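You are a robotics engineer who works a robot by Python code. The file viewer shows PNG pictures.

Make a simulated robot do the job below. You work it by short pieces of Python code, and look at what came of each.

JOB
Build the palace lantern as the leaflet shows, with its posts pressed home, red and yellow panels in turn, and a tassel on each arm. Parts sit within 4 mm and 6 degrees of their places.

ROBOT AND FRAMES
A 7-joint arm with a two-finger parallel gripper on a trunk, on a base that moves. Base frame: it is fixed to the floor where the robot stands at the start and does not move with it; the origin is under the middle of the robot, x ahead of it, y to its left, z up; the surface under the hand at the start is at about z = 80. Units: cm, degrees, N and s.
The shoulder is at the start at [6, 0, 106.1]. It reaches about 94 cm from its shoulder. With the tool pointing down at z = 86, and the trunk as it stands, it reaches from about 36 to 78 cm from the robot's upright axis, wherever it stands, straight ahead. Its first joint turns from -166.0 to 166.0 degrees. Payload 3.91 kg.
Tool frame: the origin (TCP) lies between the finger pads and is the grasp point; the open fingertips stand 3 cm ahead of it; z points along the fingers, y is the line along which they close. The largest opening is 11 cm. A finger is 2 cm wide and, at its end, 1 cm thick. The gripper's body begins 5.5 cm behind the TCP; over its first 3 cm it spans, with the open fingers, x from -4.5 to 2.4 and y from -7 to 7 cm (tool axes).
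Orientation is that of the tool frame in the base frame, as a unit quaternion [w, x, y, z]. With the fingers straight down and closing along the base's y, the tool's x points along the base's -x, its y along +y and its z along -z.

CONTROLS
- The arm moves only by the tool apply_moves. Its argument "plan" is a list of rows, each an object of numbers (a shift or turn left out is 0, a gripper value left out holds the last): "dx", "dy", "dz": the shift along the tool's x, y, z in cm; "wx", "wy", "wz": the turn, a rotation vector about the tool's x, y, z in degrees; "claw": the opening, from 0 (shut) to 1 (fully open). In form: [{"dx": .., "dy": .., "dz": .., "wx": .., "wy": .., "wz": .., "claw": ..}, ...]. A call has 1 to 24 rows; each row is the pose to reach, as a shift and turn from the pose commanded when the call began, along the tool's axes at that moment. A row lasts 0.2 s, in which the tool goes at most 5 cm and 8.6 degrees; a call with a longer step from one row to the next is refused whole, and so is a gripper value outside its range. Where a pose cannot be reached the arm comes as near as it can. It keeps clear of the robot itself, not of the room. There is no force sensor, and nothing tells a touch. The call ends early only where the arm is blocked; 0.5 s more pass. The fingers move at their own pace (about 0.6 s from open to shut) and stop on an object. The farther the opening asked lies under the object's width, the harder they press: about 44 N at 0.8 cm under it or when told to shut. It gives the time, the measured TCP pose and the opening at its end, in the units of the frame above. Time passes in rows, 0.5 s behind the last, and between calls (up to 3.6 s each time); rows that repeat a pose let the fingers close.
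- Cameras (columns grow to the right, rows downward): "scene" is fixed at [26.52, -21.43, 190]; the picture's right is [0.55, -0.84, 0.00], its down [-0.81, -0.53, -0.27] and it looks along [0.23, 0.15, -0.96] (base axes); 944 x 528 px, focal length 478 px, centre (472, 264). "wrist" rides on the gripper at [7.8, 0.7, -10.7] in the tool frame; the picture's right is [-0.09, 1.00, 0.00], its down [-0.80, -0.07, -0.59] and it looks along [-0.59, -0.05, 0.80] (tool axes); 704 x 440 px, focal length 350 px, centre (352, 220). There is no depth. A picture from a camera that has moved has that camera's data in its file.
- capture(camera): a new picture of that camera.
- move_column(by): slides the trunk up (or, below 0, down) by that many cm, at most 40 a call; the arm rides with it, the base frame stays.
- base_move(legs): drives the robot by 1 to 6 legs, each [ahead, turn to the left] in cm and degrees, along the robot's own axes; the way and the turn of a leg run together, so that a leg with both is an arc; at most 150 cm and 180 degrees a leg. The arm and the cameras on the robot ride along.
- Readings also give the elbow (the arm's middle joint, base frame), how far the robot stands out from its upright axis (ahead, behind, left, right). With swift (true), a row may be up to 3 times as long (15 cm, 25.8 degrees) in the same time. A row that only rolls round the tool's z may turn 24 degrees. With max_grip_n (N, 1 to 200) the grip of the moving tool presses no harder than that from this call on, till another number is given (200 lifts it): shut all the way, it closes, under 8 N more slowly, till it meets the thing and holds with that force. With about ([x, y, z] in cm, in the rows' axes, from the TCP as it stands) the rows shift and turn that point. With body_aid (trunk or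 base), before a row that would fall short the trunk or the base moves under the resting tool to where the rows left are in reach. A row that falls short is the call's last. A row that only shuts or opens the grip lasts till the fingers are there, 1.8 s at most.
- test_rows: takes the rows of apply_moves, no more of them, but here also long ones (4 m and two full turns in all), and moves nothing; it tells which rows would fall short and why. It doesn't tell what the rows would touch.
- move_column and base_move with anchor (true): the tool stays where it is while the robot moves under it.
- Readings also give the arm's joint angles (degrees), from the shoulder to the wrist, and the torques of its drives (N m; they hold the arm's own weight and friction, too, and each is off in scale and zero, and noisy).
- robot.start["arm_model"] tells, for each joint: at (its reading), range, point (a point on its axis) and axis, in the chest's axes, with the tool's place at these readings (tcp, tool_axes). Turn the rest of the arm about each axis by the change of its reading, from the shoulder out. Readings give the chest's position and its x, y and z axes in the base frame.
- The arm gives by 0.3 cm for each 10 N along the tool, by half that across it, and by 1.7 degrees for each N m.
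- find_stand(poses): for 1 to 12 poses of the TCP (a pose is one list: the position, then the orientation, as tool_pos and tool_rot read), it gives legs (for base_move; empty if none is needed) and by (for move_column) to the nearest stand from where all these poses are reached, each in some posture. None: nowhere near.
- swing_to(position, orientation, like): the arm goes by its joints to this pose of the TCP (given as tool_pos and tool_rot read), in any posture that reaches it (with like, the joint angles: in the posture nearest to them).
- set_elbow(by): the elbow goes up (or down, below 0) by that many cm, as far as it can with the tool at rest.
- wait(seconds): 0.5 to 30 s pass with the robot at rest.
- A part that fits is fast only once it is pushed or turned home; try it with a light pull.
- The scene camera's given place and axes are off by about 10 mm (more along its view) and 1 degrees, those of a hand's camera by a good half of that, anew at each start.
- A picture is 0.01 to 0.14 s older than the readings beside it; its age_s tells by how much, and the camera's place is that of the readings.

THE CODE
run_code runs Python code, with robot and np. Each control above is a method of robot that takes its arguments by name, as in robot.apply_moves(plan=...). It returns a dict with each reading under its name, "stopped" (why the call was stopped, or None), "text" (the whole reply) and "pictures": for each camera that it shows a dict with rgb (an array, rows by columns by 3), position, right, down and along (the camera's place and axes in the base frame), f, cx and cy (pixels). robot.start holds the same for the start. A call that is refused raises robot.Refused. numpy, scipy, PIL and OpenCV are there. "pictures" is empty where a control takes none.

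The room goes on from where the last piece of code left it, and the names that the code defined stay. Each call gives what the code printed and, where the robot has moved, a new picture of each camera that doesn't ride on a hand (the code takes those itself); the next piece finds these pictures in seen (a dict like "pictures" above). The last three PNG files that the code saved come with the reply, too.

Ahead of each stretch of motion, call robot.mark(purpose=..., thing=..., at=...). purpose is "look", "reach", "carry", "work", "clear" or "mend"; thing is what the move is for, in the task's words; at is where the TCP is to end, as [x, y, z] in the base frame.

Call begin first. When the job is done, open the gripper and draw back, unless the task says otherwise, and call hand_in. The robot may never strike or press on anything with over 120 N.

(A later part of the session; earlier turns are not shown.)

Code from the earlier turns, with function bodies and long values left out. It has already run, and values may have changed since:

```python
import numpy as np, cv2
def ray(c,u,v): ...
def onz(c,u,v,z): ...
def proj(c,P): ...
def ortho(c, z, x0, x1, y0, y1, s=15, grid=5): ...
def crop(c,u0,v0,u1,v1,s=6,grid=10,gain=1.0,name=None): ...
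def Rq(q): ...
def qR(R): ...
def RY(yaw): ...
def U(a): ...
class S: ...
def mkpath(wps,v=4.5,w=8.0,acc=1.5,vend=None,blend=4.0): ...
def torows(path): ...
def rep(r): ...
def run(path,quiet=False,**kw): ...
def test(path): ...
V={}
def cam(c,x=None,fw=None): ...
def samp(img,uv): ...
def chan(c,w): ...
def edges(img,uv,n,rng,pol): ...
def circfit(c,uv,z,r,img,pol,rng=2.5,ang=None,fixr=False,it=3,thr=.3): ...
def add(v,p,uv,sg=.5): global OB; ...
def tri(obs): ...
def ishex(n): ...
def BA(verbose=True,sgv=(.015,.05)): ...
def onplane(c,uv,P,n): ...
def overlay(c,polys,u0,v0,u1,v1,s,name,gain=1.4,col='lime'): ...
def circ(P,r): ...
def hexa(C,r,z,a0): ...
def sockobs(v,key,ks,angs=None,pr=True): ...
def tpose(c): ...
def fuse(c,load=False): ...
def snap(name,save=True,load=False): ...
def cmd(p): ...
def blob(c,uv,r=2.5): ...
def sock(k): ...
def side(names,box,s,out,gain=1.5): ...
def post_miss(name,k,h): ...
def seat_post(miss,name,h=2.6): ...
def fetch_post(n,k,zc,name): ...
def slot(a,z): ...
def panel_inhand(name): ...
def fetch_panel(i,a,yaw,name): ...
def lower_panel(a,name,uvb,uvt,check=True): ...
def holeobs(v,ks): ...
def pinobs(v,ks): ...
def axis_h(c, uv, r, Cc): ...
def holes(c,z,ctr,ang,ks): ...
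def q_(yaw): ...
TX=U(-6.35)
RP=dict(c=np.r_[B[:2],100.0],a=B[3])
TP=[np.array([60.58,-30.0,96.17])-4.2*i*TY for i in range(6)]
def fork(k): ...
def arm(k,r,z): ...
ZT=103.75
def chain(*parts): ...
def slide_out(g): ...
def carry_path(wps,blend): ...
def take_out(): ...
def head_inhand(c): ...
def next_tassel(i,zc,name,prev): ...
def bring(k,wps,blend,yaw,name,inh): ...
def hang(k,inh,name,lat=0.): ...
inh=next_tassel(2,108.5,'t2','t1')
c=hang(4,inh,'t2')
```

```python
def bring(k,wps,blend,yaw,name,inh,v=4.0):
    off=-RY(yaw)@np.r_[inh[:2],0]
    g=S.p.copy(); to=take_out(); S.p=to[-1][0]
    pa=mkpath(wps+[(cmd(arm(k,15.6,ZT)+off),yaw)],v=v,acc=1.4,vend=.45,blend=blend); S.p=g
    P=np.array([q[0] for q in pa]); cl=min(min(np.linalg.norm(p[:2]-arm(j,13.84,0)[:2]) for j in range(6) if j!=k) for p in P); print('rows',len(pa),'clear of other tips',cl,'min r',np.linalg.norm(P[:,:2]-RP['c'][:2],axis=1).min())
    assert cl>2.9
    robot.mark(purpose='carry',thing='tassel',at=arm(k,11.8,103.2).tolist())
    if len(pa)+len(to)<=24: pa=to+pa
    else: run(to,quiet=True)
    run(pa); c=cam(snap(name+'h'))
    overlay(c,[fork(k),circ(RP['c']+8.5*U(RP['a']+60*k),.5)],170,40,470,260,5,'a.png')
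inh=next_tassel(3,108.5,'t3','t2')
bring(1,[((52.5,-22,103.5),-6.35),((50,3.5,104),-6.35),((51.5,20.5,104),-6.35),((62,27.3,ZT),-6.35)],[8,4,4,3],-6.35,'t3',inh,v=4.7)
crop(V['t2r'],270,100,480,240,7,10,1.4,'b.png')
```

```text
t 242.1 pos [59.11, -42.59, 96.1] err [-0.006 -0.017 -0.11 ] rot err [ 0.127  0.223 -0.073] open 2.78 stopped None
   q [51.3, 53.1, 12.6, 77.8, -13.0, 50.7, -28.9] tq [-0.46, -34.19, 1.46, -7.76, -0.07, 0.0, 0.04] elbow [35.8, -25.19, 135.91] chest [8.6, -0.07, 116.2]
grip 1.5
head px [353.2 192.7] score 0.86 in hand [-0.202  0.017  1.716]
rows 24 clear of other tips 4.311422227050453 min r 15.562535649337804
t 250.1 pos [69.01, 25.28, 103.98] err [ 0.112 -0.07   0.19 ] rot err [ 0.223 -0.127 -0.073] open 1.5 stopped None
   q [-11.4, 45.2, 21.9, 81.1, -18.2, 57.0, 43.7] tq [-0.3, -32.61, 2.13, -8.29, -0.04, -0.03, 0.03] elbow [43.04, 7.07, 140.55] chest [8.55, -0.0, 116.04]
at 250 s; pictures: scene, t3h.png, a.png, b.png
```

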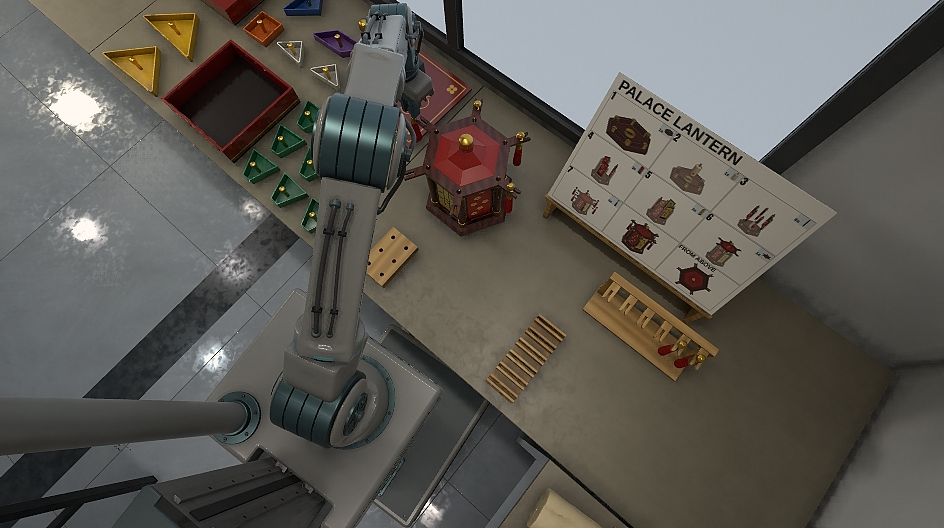

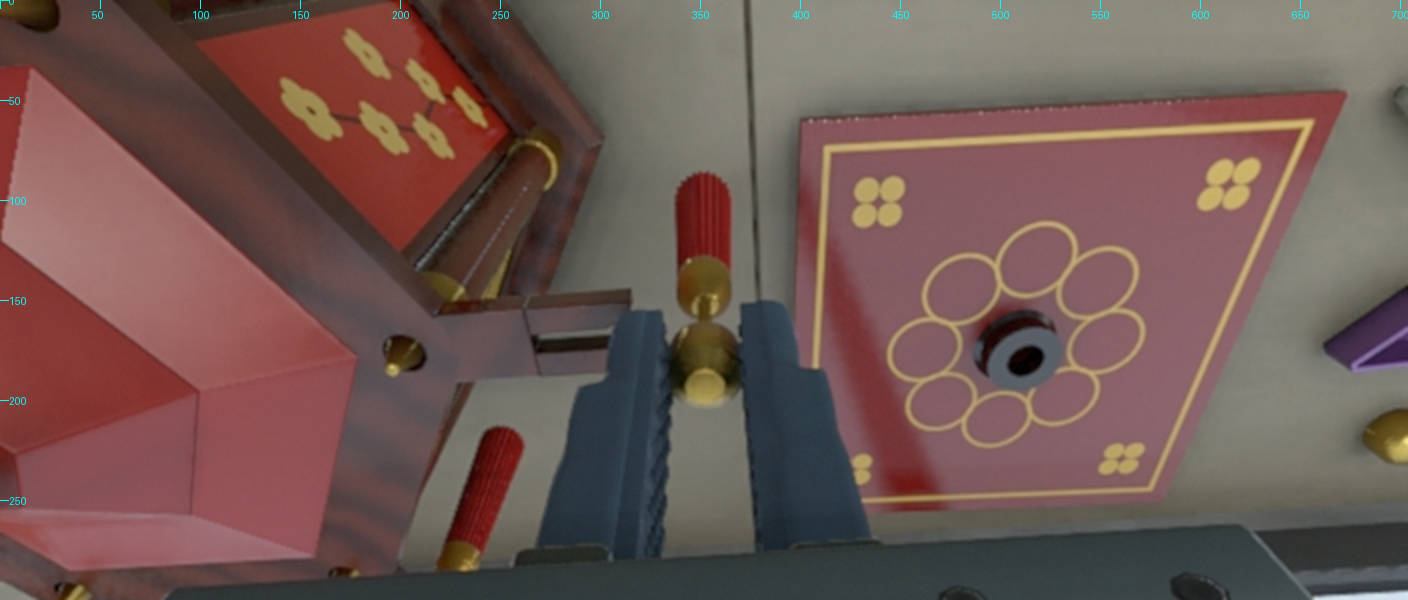

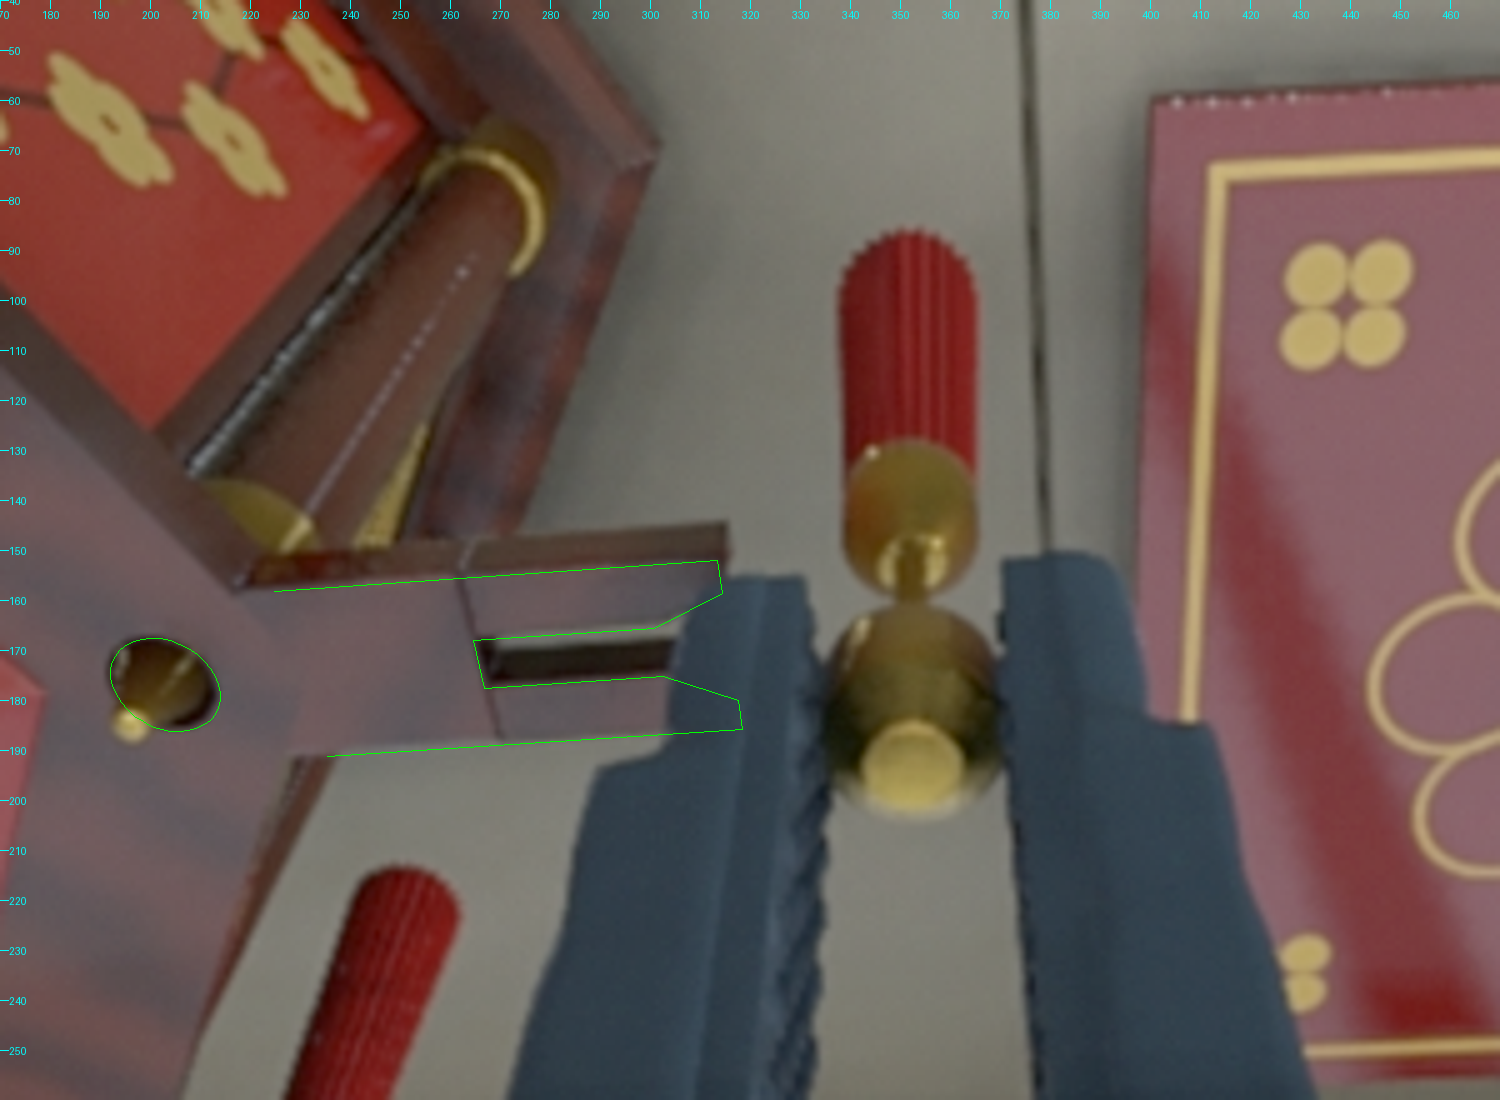

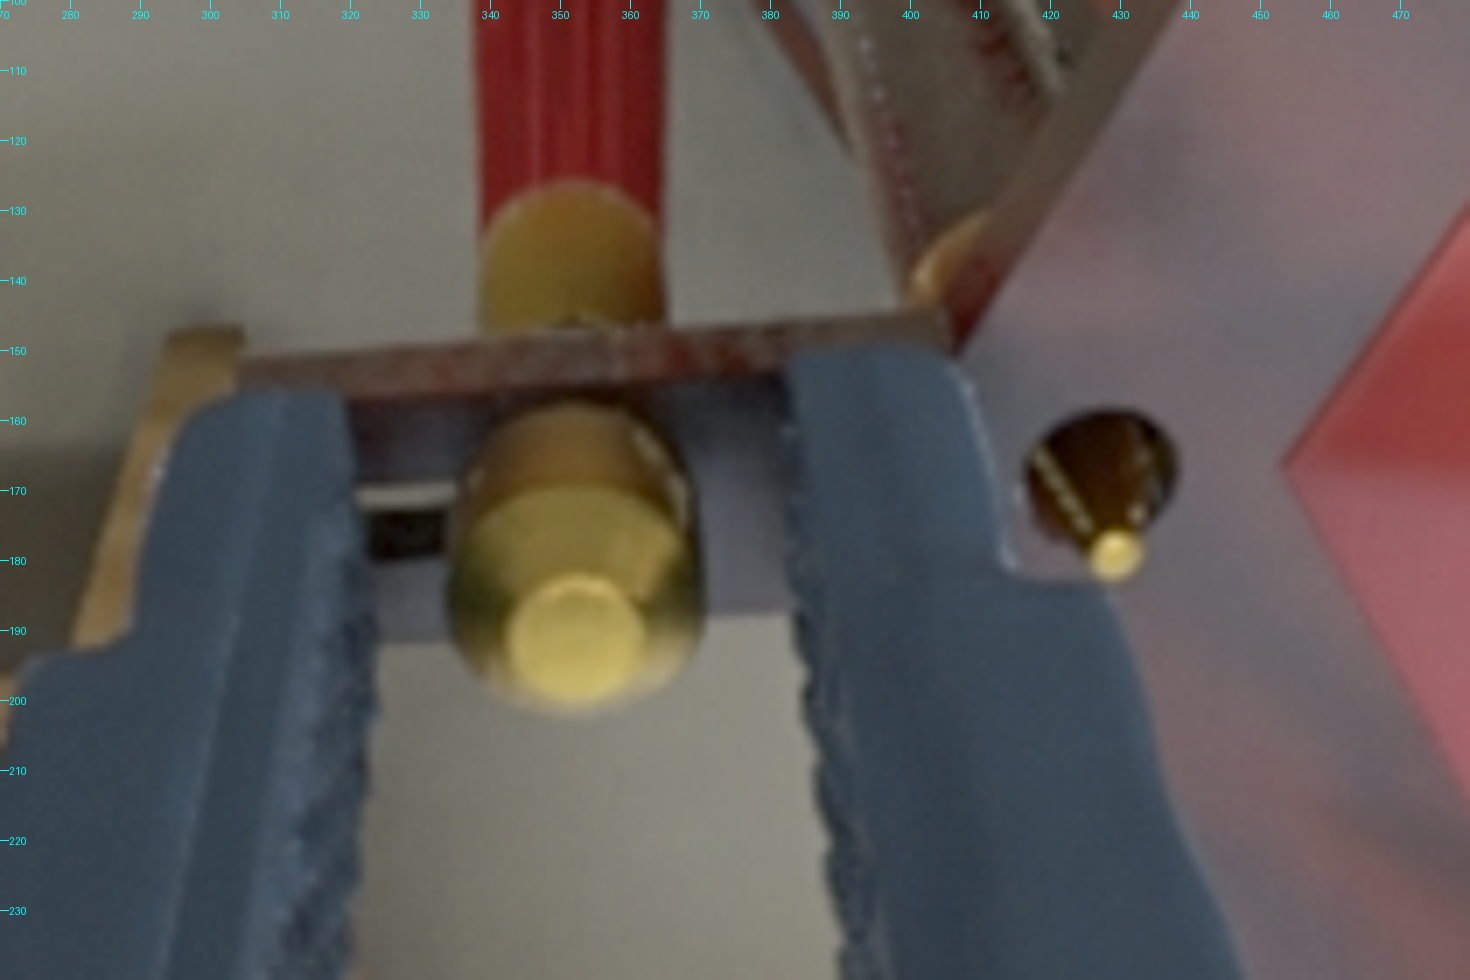

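```python
c=hang(1,inh,'t3')
overlay(c,[fork(1),circ(RP['c']+8.5*U(RP['a']+60),.5)],240,100,450,240,7,'b.png')
d=c['fp']+c['fR']@np.r_[inh[:2],3.2]-RP['c']; assert abs(d@U(RP['a']+60)-11.8)<.25
TP[4]=TP[4]+.15*TX; TP[5]=TP[5]+.15*TX
inh=next_tassel(4,113.5,'t4','t3')
bring(2,[((52,-24,103.5),-10),((49.8,3.5,104),-25),((52,16,ZT),-35)],[8,4,2],-37,'t4',inh,v=4.6)
crop(V['t3r'],240,100,450,240,7,10,1.4,'b.png')
```

```text
t 252.0 pos [68.56, 21.52, 103.29] err [ 0.125 -0.058  0.13 ] rot err [ 0.229 -0.013 -0.073] open 1.5 stopped None
   q [-7.7, 43.0, 21.6, 86.2, -17.9, 54.1, 40.8] tq [-0.67, -30.88, 1.86, -8.8, -0.08, 0.01, 0.04] elbow [42.69, 5.26, 141.02] chest [8.57, -0.0, 116.04]
head r 11.74 lat -0.15 dz 0.14
t 258.5 pos [58.69, -46.92, 96.08] err [-0.111 -0.156 -0.13 ] rot err [ 0.445 -0.254  0.048] open 2.7 stopped None
   q [54.3, 57.2, 13.9, 69.4, -13.8, 55.2, -32.5] tq [-0.44, -36.15, 1.44, -8.57, -0.07, -0.01, 0.01] elbow [35.15, -27.38, 133.49] chest [8.72, -0.0, 116.07]
grip 1.49
head px [351.2 176.2] score 0.72 in hand [ 0.555 -0.003  1.757]
rows 21 clear of other tips 4.338316806465246 min r 15.032727274230005
t 265.8 pos [55.38, 18.94, 103.86] err [0.194 0.024 0.07 ] rot err [ 0.29  -0.218  0.166] open 1.49 stopped None
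   q [-9.4, 26.0, 18.8, 115.5, -12.3, 40.1, 72.8] tq [0.06, -22.89, 1.5, -7.14, 0.04, 0.0, -0.03] elbow [33.96, 4.2, 148.65] chest [8.74, 0.03, 116.03]
at 266 s; pictures: scene, t4h.png, a.png, b.png
```

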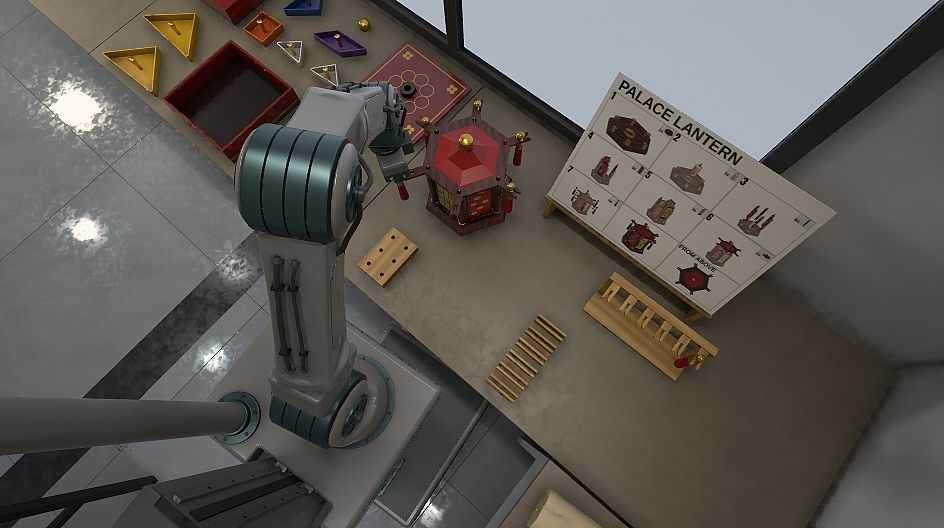

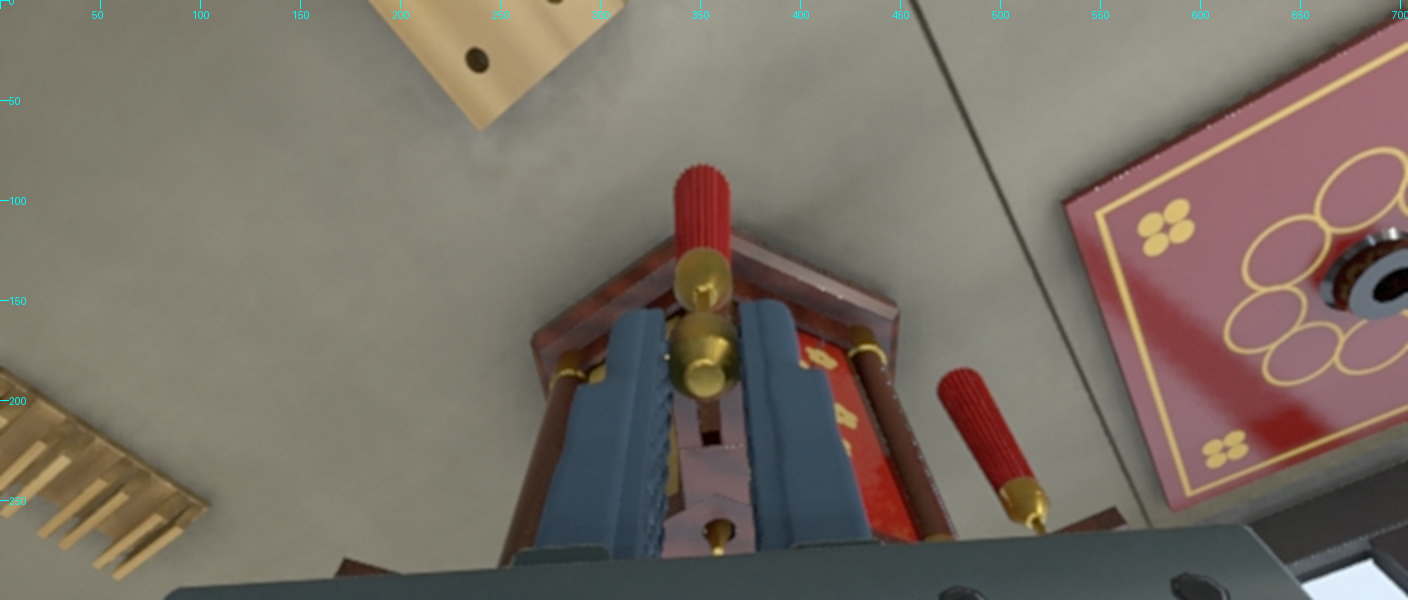

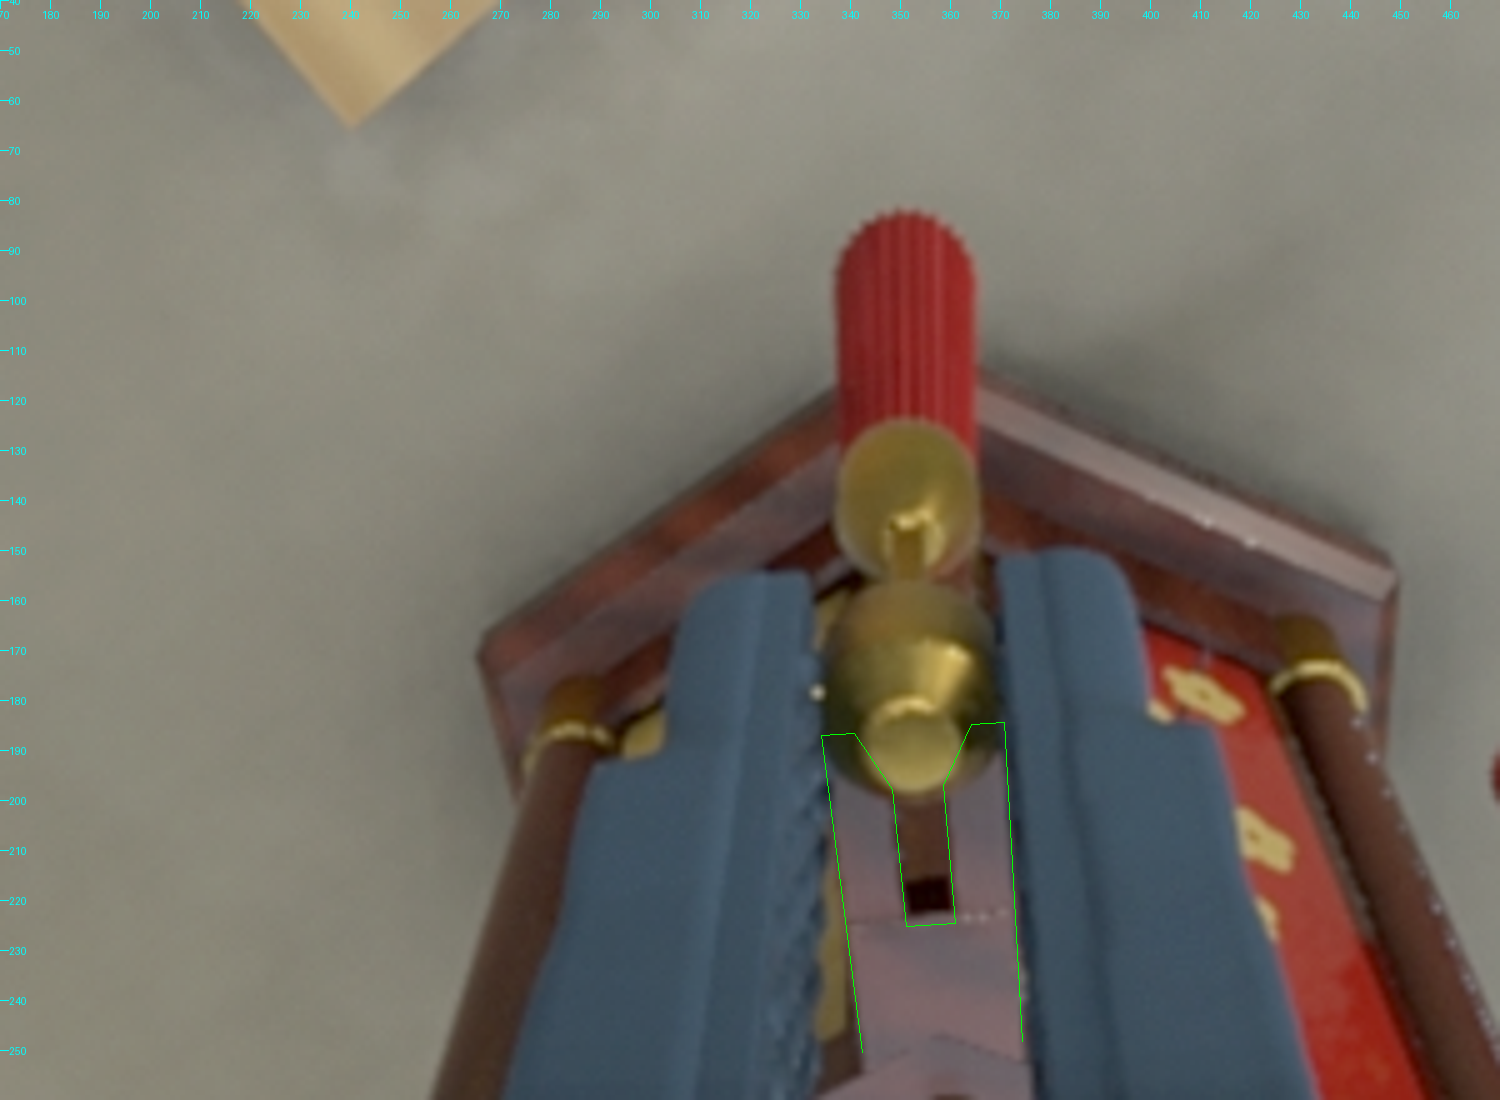

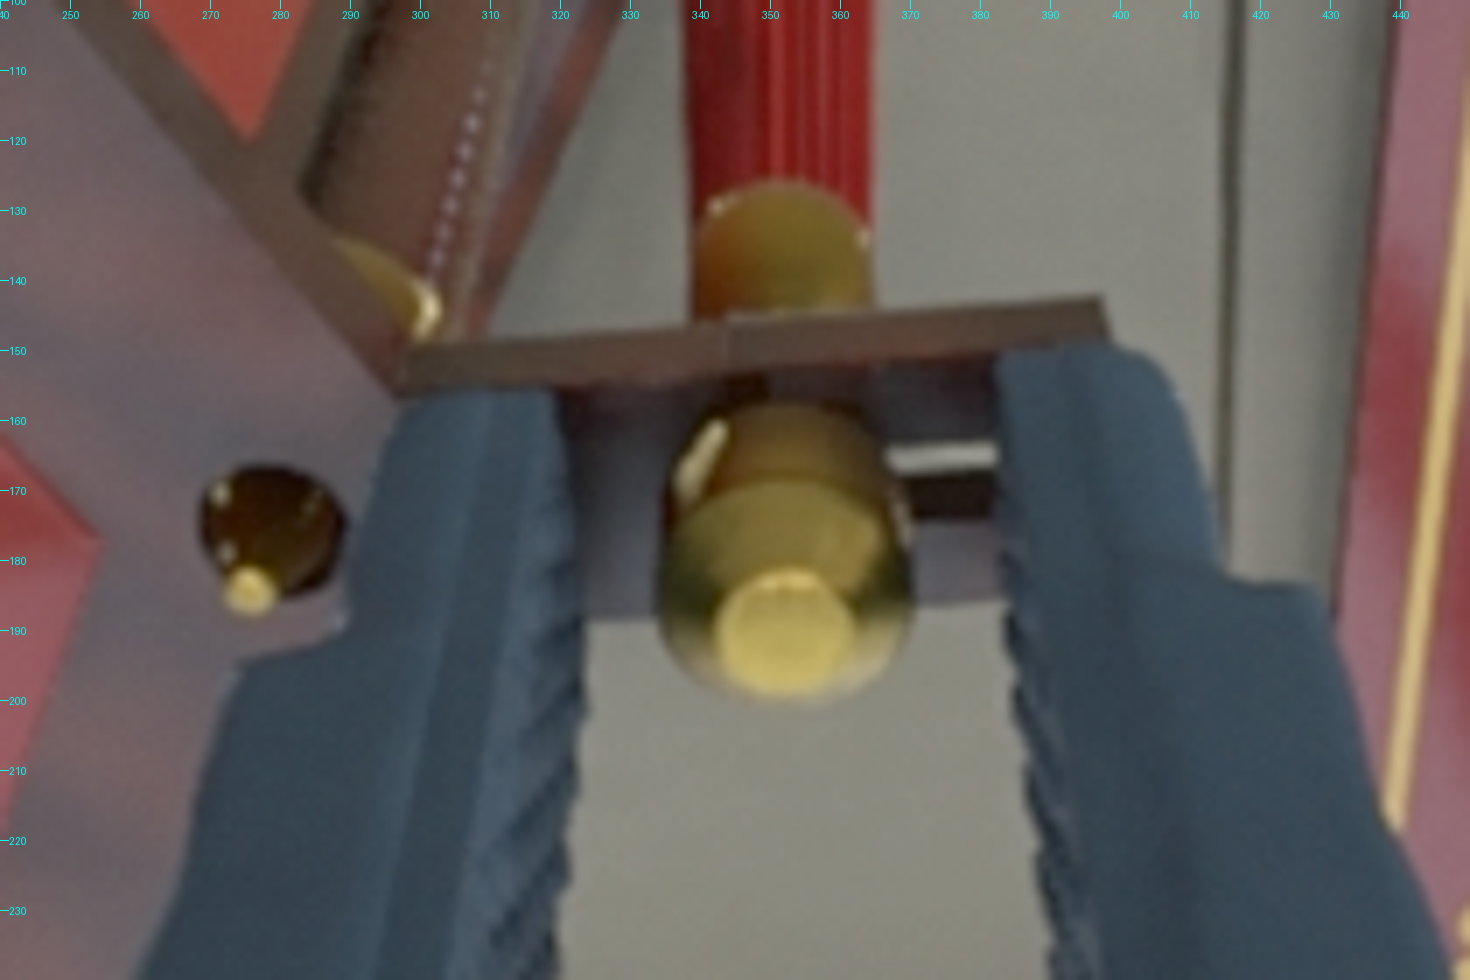

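```python
print(S.p,S.yaw,S.claw,inh)
print(TP)
snap('chk')
```

```text
[ 55.186  18.916 103.79 ] -37.0 0.0 [ 0.555 -0.003  1.757]
[array([ 60.58, -30.  ,  96.17]), array([ 60.115, -34.174,  96.17 ]), array([ 59.651, -38.348,  96.17 ]), array([ 59.186, -42.523,  96.17 ]), array([ 58.871, -46.714,  96.17 ]), array([ 58.406, -50.888,  96.17 ])]
at 266 s; pictures: chk.png
```

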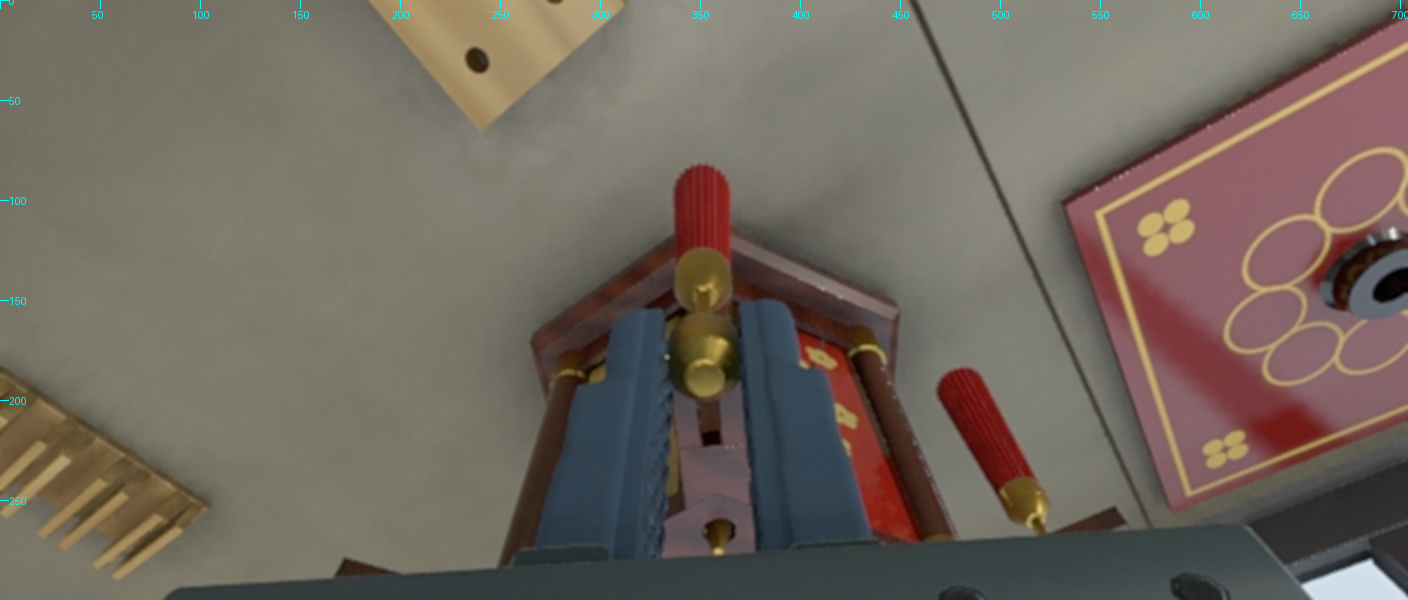

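```python
inh=np.array([-.02,.02]); c=hang(2,inh,'t4')
snap('chk')
```

```text
t 267.7 pos [57.8, 16.84, 103.23] err [ 0.052 -0.117  0.07 ] rot err [ 0.326 -0.109  0.166] open 1.49 stopped None
   q [-6.8, 28.3, 17.9, 112.6, -12.5, 40.6, 69.1] tq [-0.49, -25.16, 1.29, -7.07, 0.04, -0.01, 0.03] elbow [35.79, 3.67, 147.75] chest [8.74, 0.03, 116.03]
head r 11.68 lat 0.03 dz 0.07
at 268 s; pictures: scene, chk.png
```

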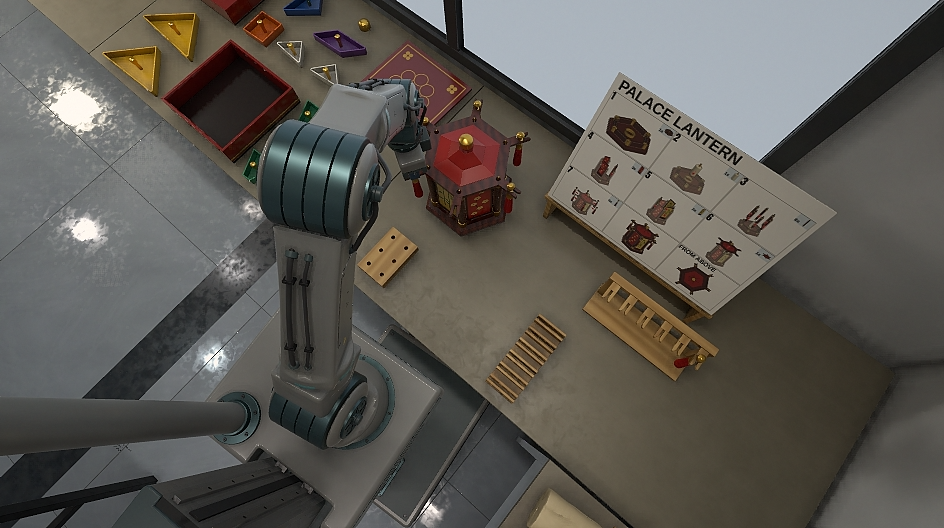

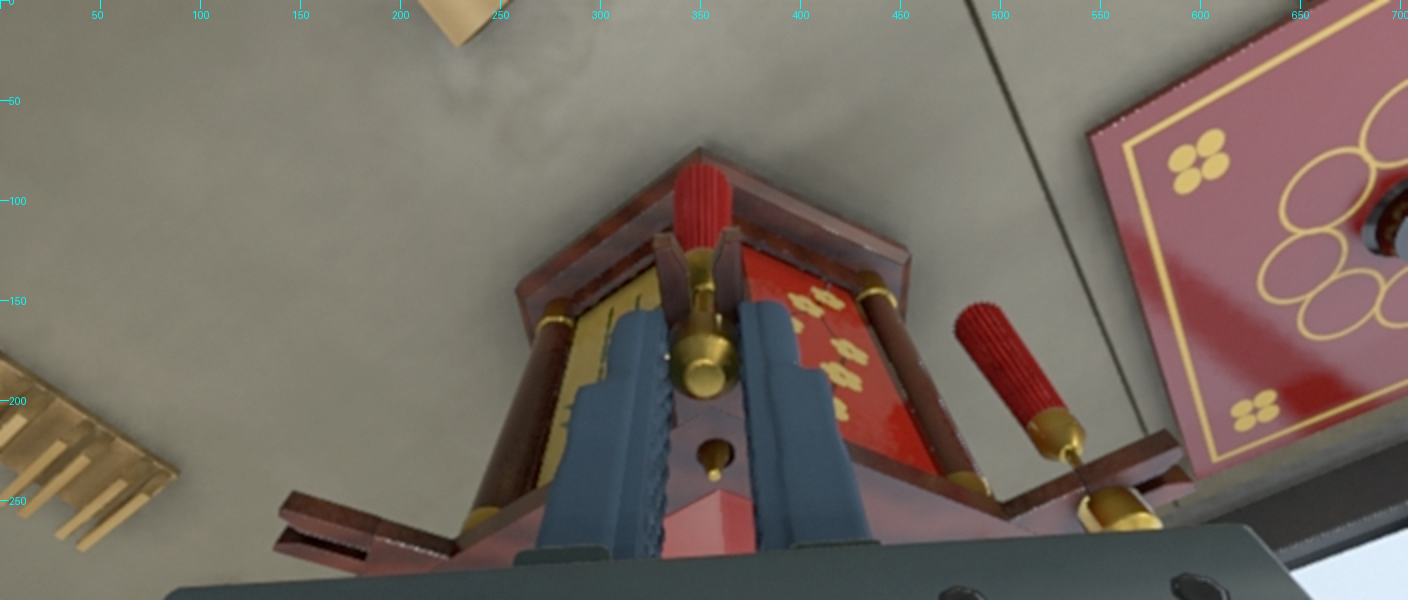

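```python
inh=next_tassel(5,108.5,'t5','t4'); print(inh)
snap('chk')
```

```text
t 273.9 pos [58.3, -50.98, 96.09] err [-0.036 -0.042 -0.12 ] rot err [-0.006 -0.114 -0.073] open 2.79 stopped None
   q [56.3, 61.7, 14.6, 59.9, -14.7, 60.0, -35.5] tq [-0.43, -37.49, 1.67, -9.08, -0.06, -0.01, 0.05] elbow [34.66, -28.82, 131.02] chest [8.74, -0.01, 116.04]
grip 1.48
head px [349.95 176.2 ] score 0.67 in hand [ 0.58  -0.051  1.72 ]
[ 0.58  -0.051  1.72 ]
at 275 s; pictures: scene, chk.png
```

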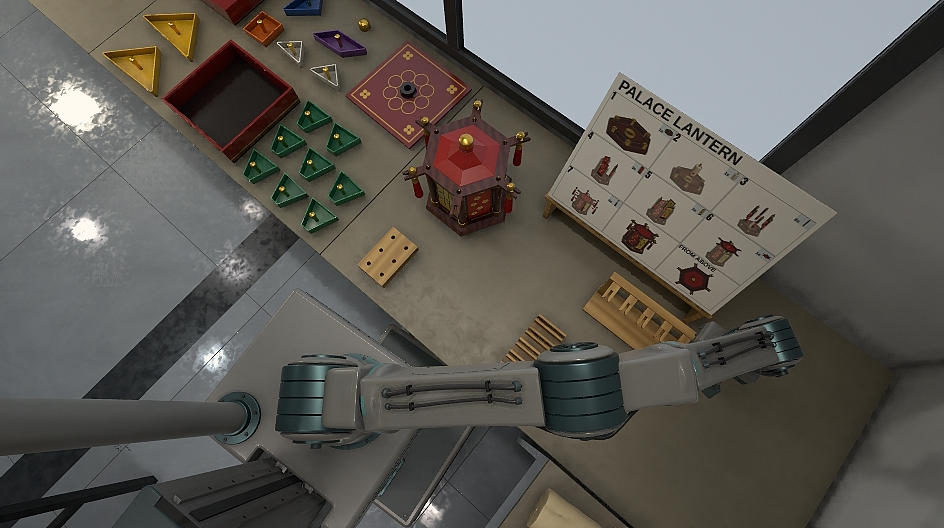

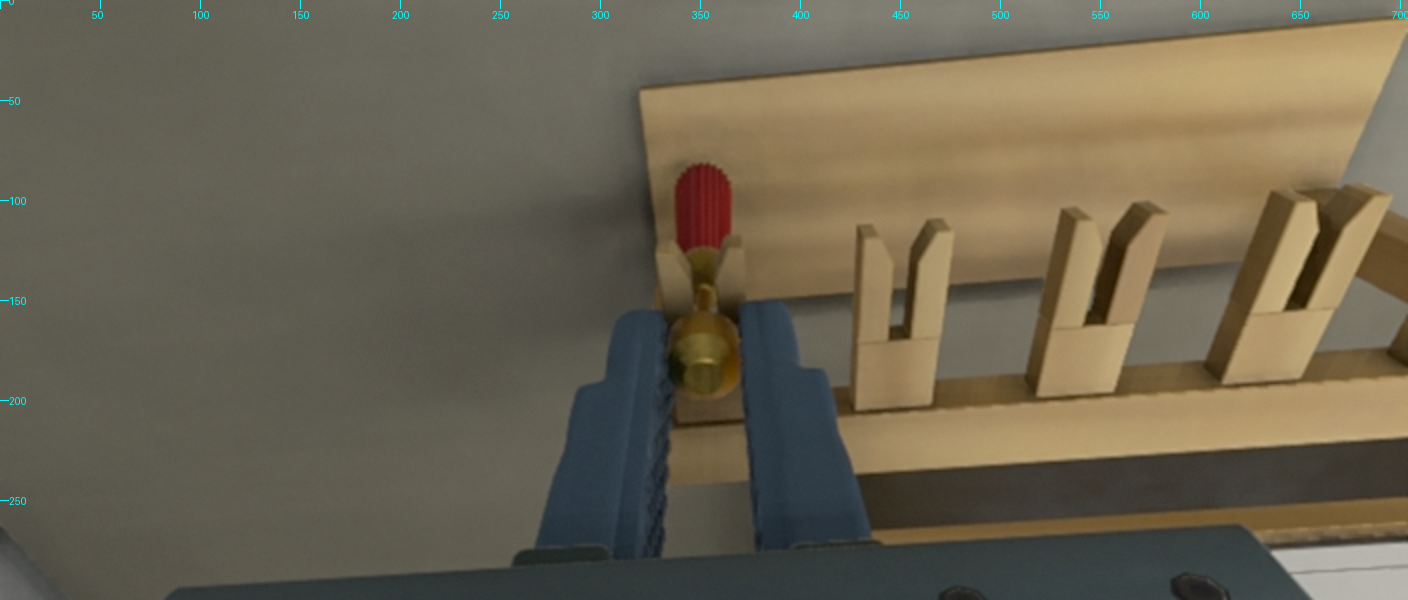

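```python
inh=np.array([-.01,.02])
bring(3,[((52,-26,103.5),0),((51,-3,ZT),20)],[8,2],23.0,'t5',inh,v=4.4)
snap('chk')
```

```text
rows 19 clear of other tips 14.227932463977368 min r 15.617861854956699
t 280.7 pos [52.83, 3.68, 103.81] err [-0.009 -0.062  0.02 ] rot err [ 0.158 -0.202 -0.155] open 1.48 stopped None
   q [20.4, 20.4, 29.7, 127.5, -17.2, 35.7, -1.1] tq [-0.27, -19.27, 1.52, -6.81, 0.07, 0.11, -0.01] elbow [30.68, -3.74, 150.77] chest [8.72, 0.02, 116.1]
at 281 s; pictures: scene, t5h.png, a.png, chk.png
```

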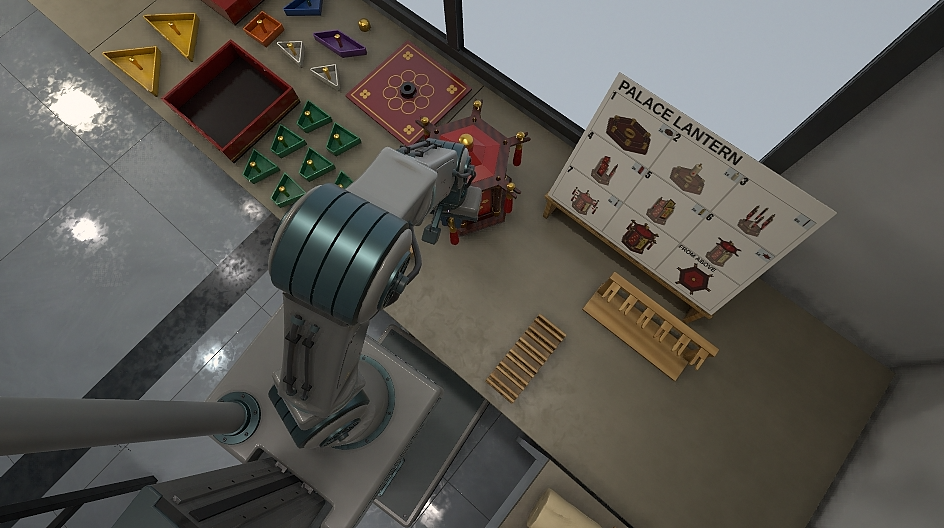

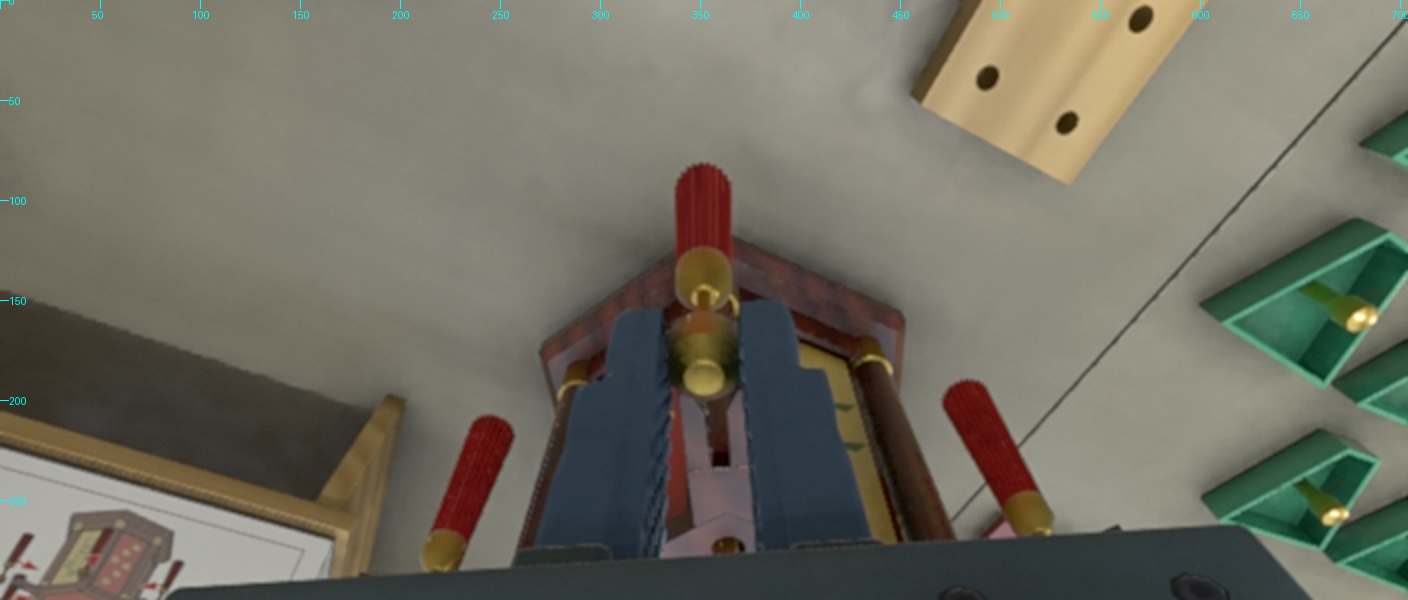

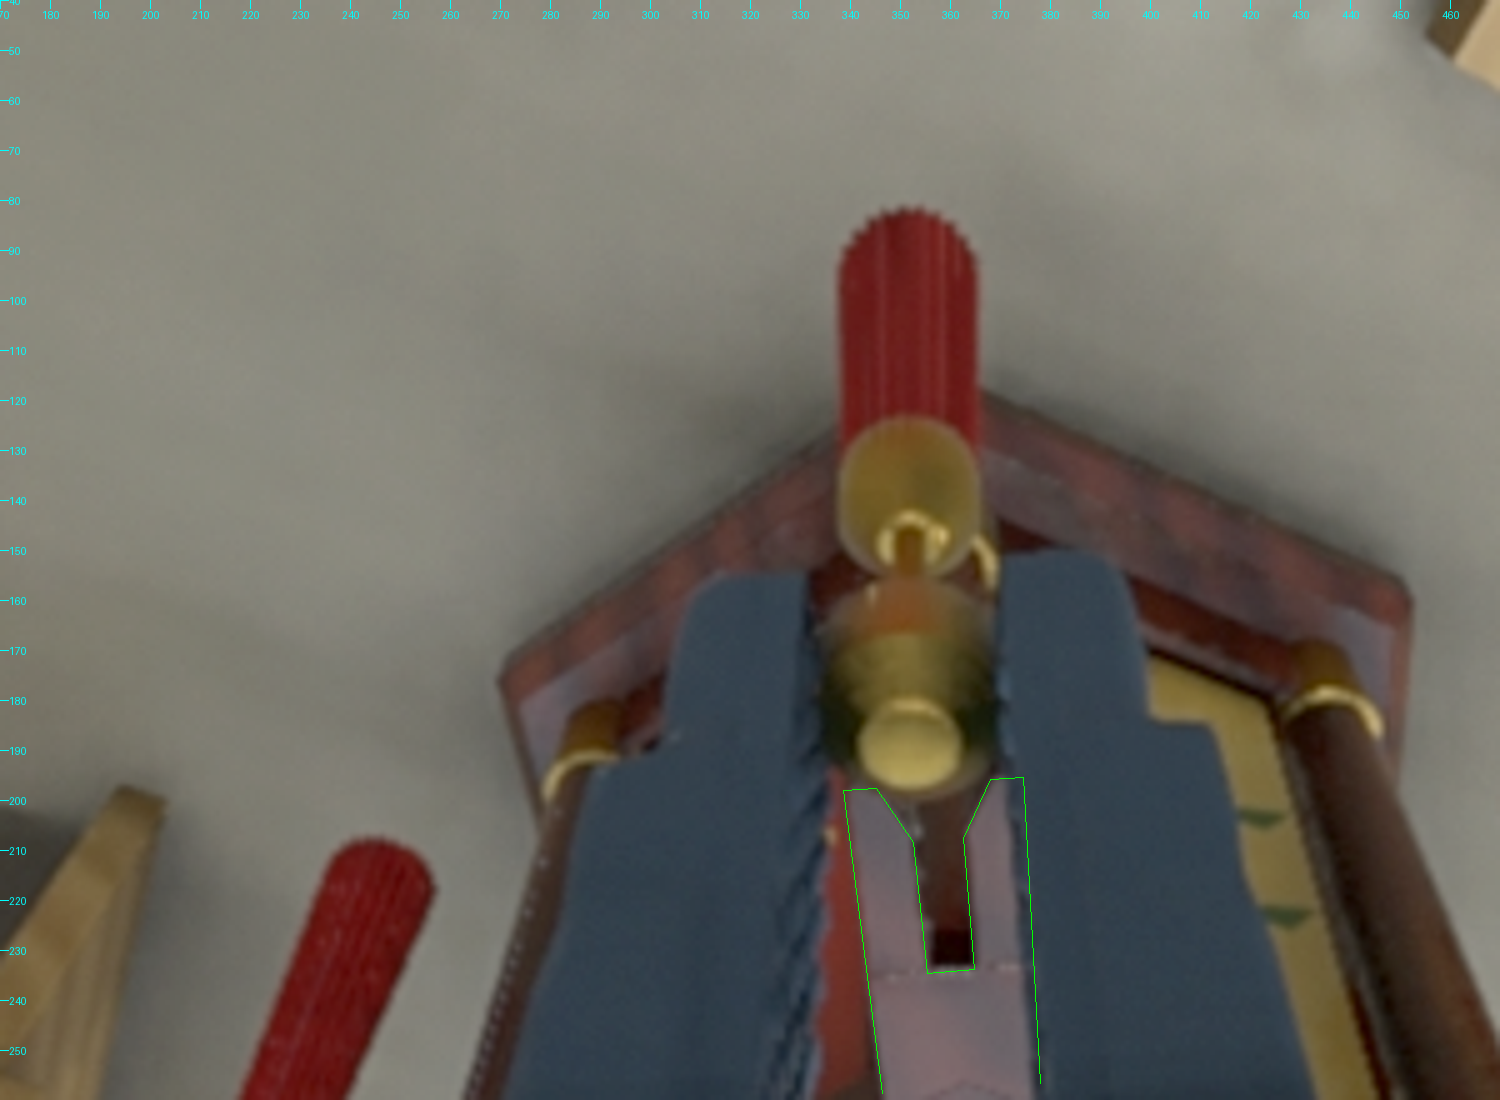

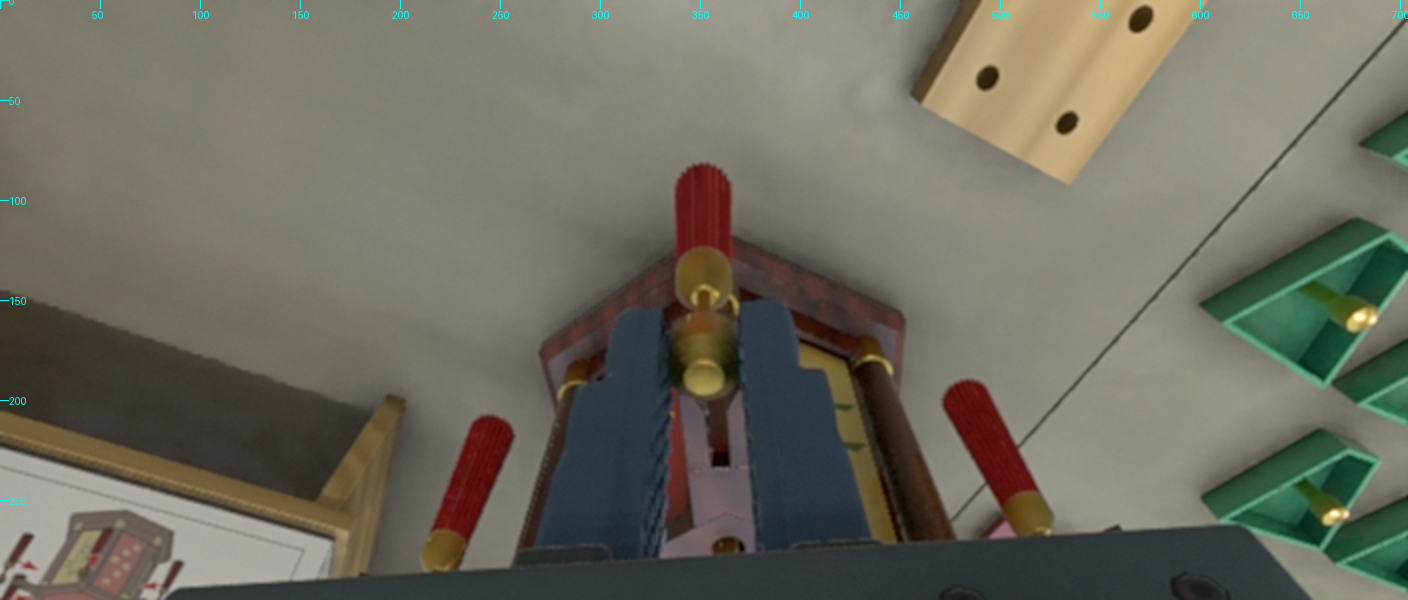

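```python
c=hang(3,inh,'t5')
snap('chk')
```

```text
t 282.8 pos [56.34, 5.17, 103.23] err [ 0.003 -0.057  0.07 ] rot err [ 0.158 -0.202 -0.155] open 1.48 stopped None
   q [16.6, 25.3, 28.2, 120.9, -19.1, 37.9, 1.7] tq [-0.55, -21.45, 1.67, -6.55, -0.1, -0.01, 0.04] elbow [33.81, -3.9, 149.19] chest [8.73, 0.02, 116.1]
head r 11.84 lat 0.09 dz -0.04
at 283 s; pictures: scene, chk.png
```

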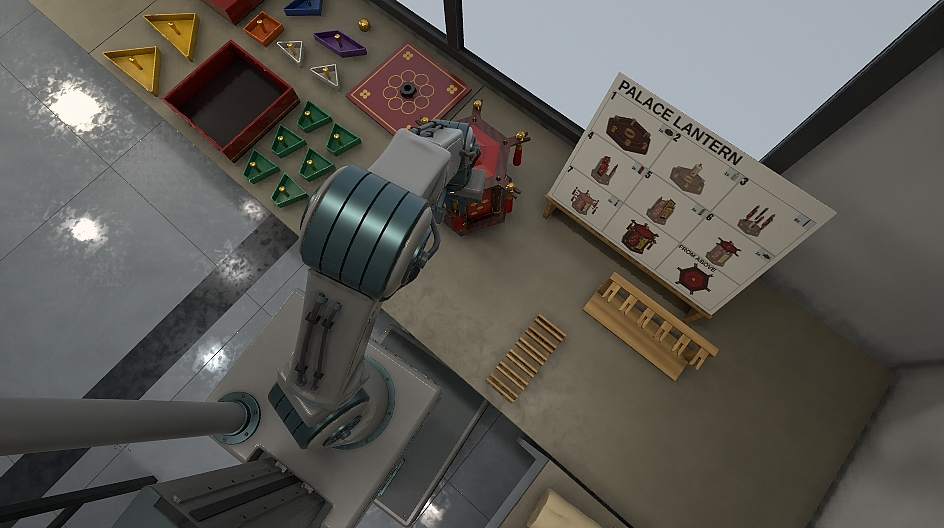

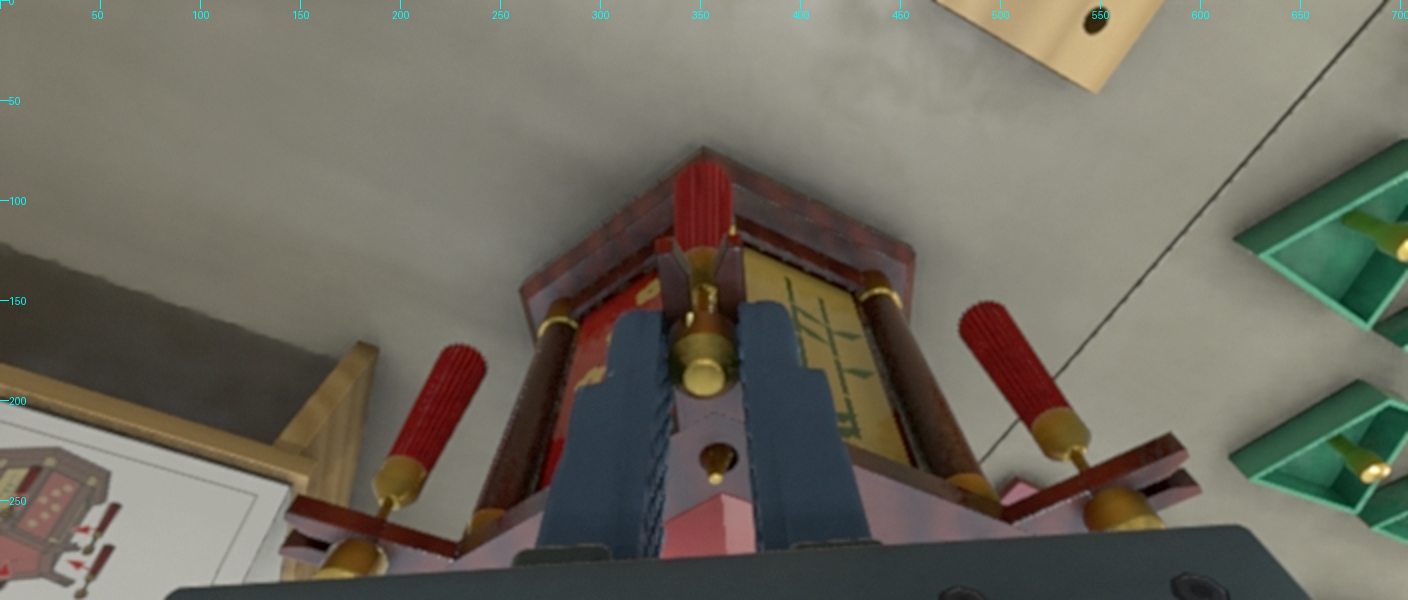

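```python
goal=np.array([45.,-18.,112.])
robot.mark(purpose='clear',thing='tassel',at=goal.tolist())
run([(S.p,S.yaw,2.6/11)],quiet=True)
snap('t5r',save=False)
pa=mkpath([(np.r_[S.p[:2],109.],S.yaw,2.6),(np.array([51.,-2.,111.]),18.,5.),(goal,5.,11.)],vend=.5,blend=[2.2,4])
print(len(pa)); print(test(pa))
run(pa)
snap('fin')
```

```text
13
every row is in reach
None
t 286.4 pos [44.85, -17.92, 112.03] err [-0.15  0.08  0.03] rot err [ 0.234 -0.104  0.158] open 10.88 stopped None
   q [46.5, 5.2, 16.4, 128.2, -1.6, 46.8, -34.3] tq [-0.43, -15.18, 0.26, -8.29, -0.11, 0.08, 0.01] elbow [20.33, -4.31, 153.42] chest [8.73, -0.0, 116.1]
at 286 s; pictures: scene, fin.png
```

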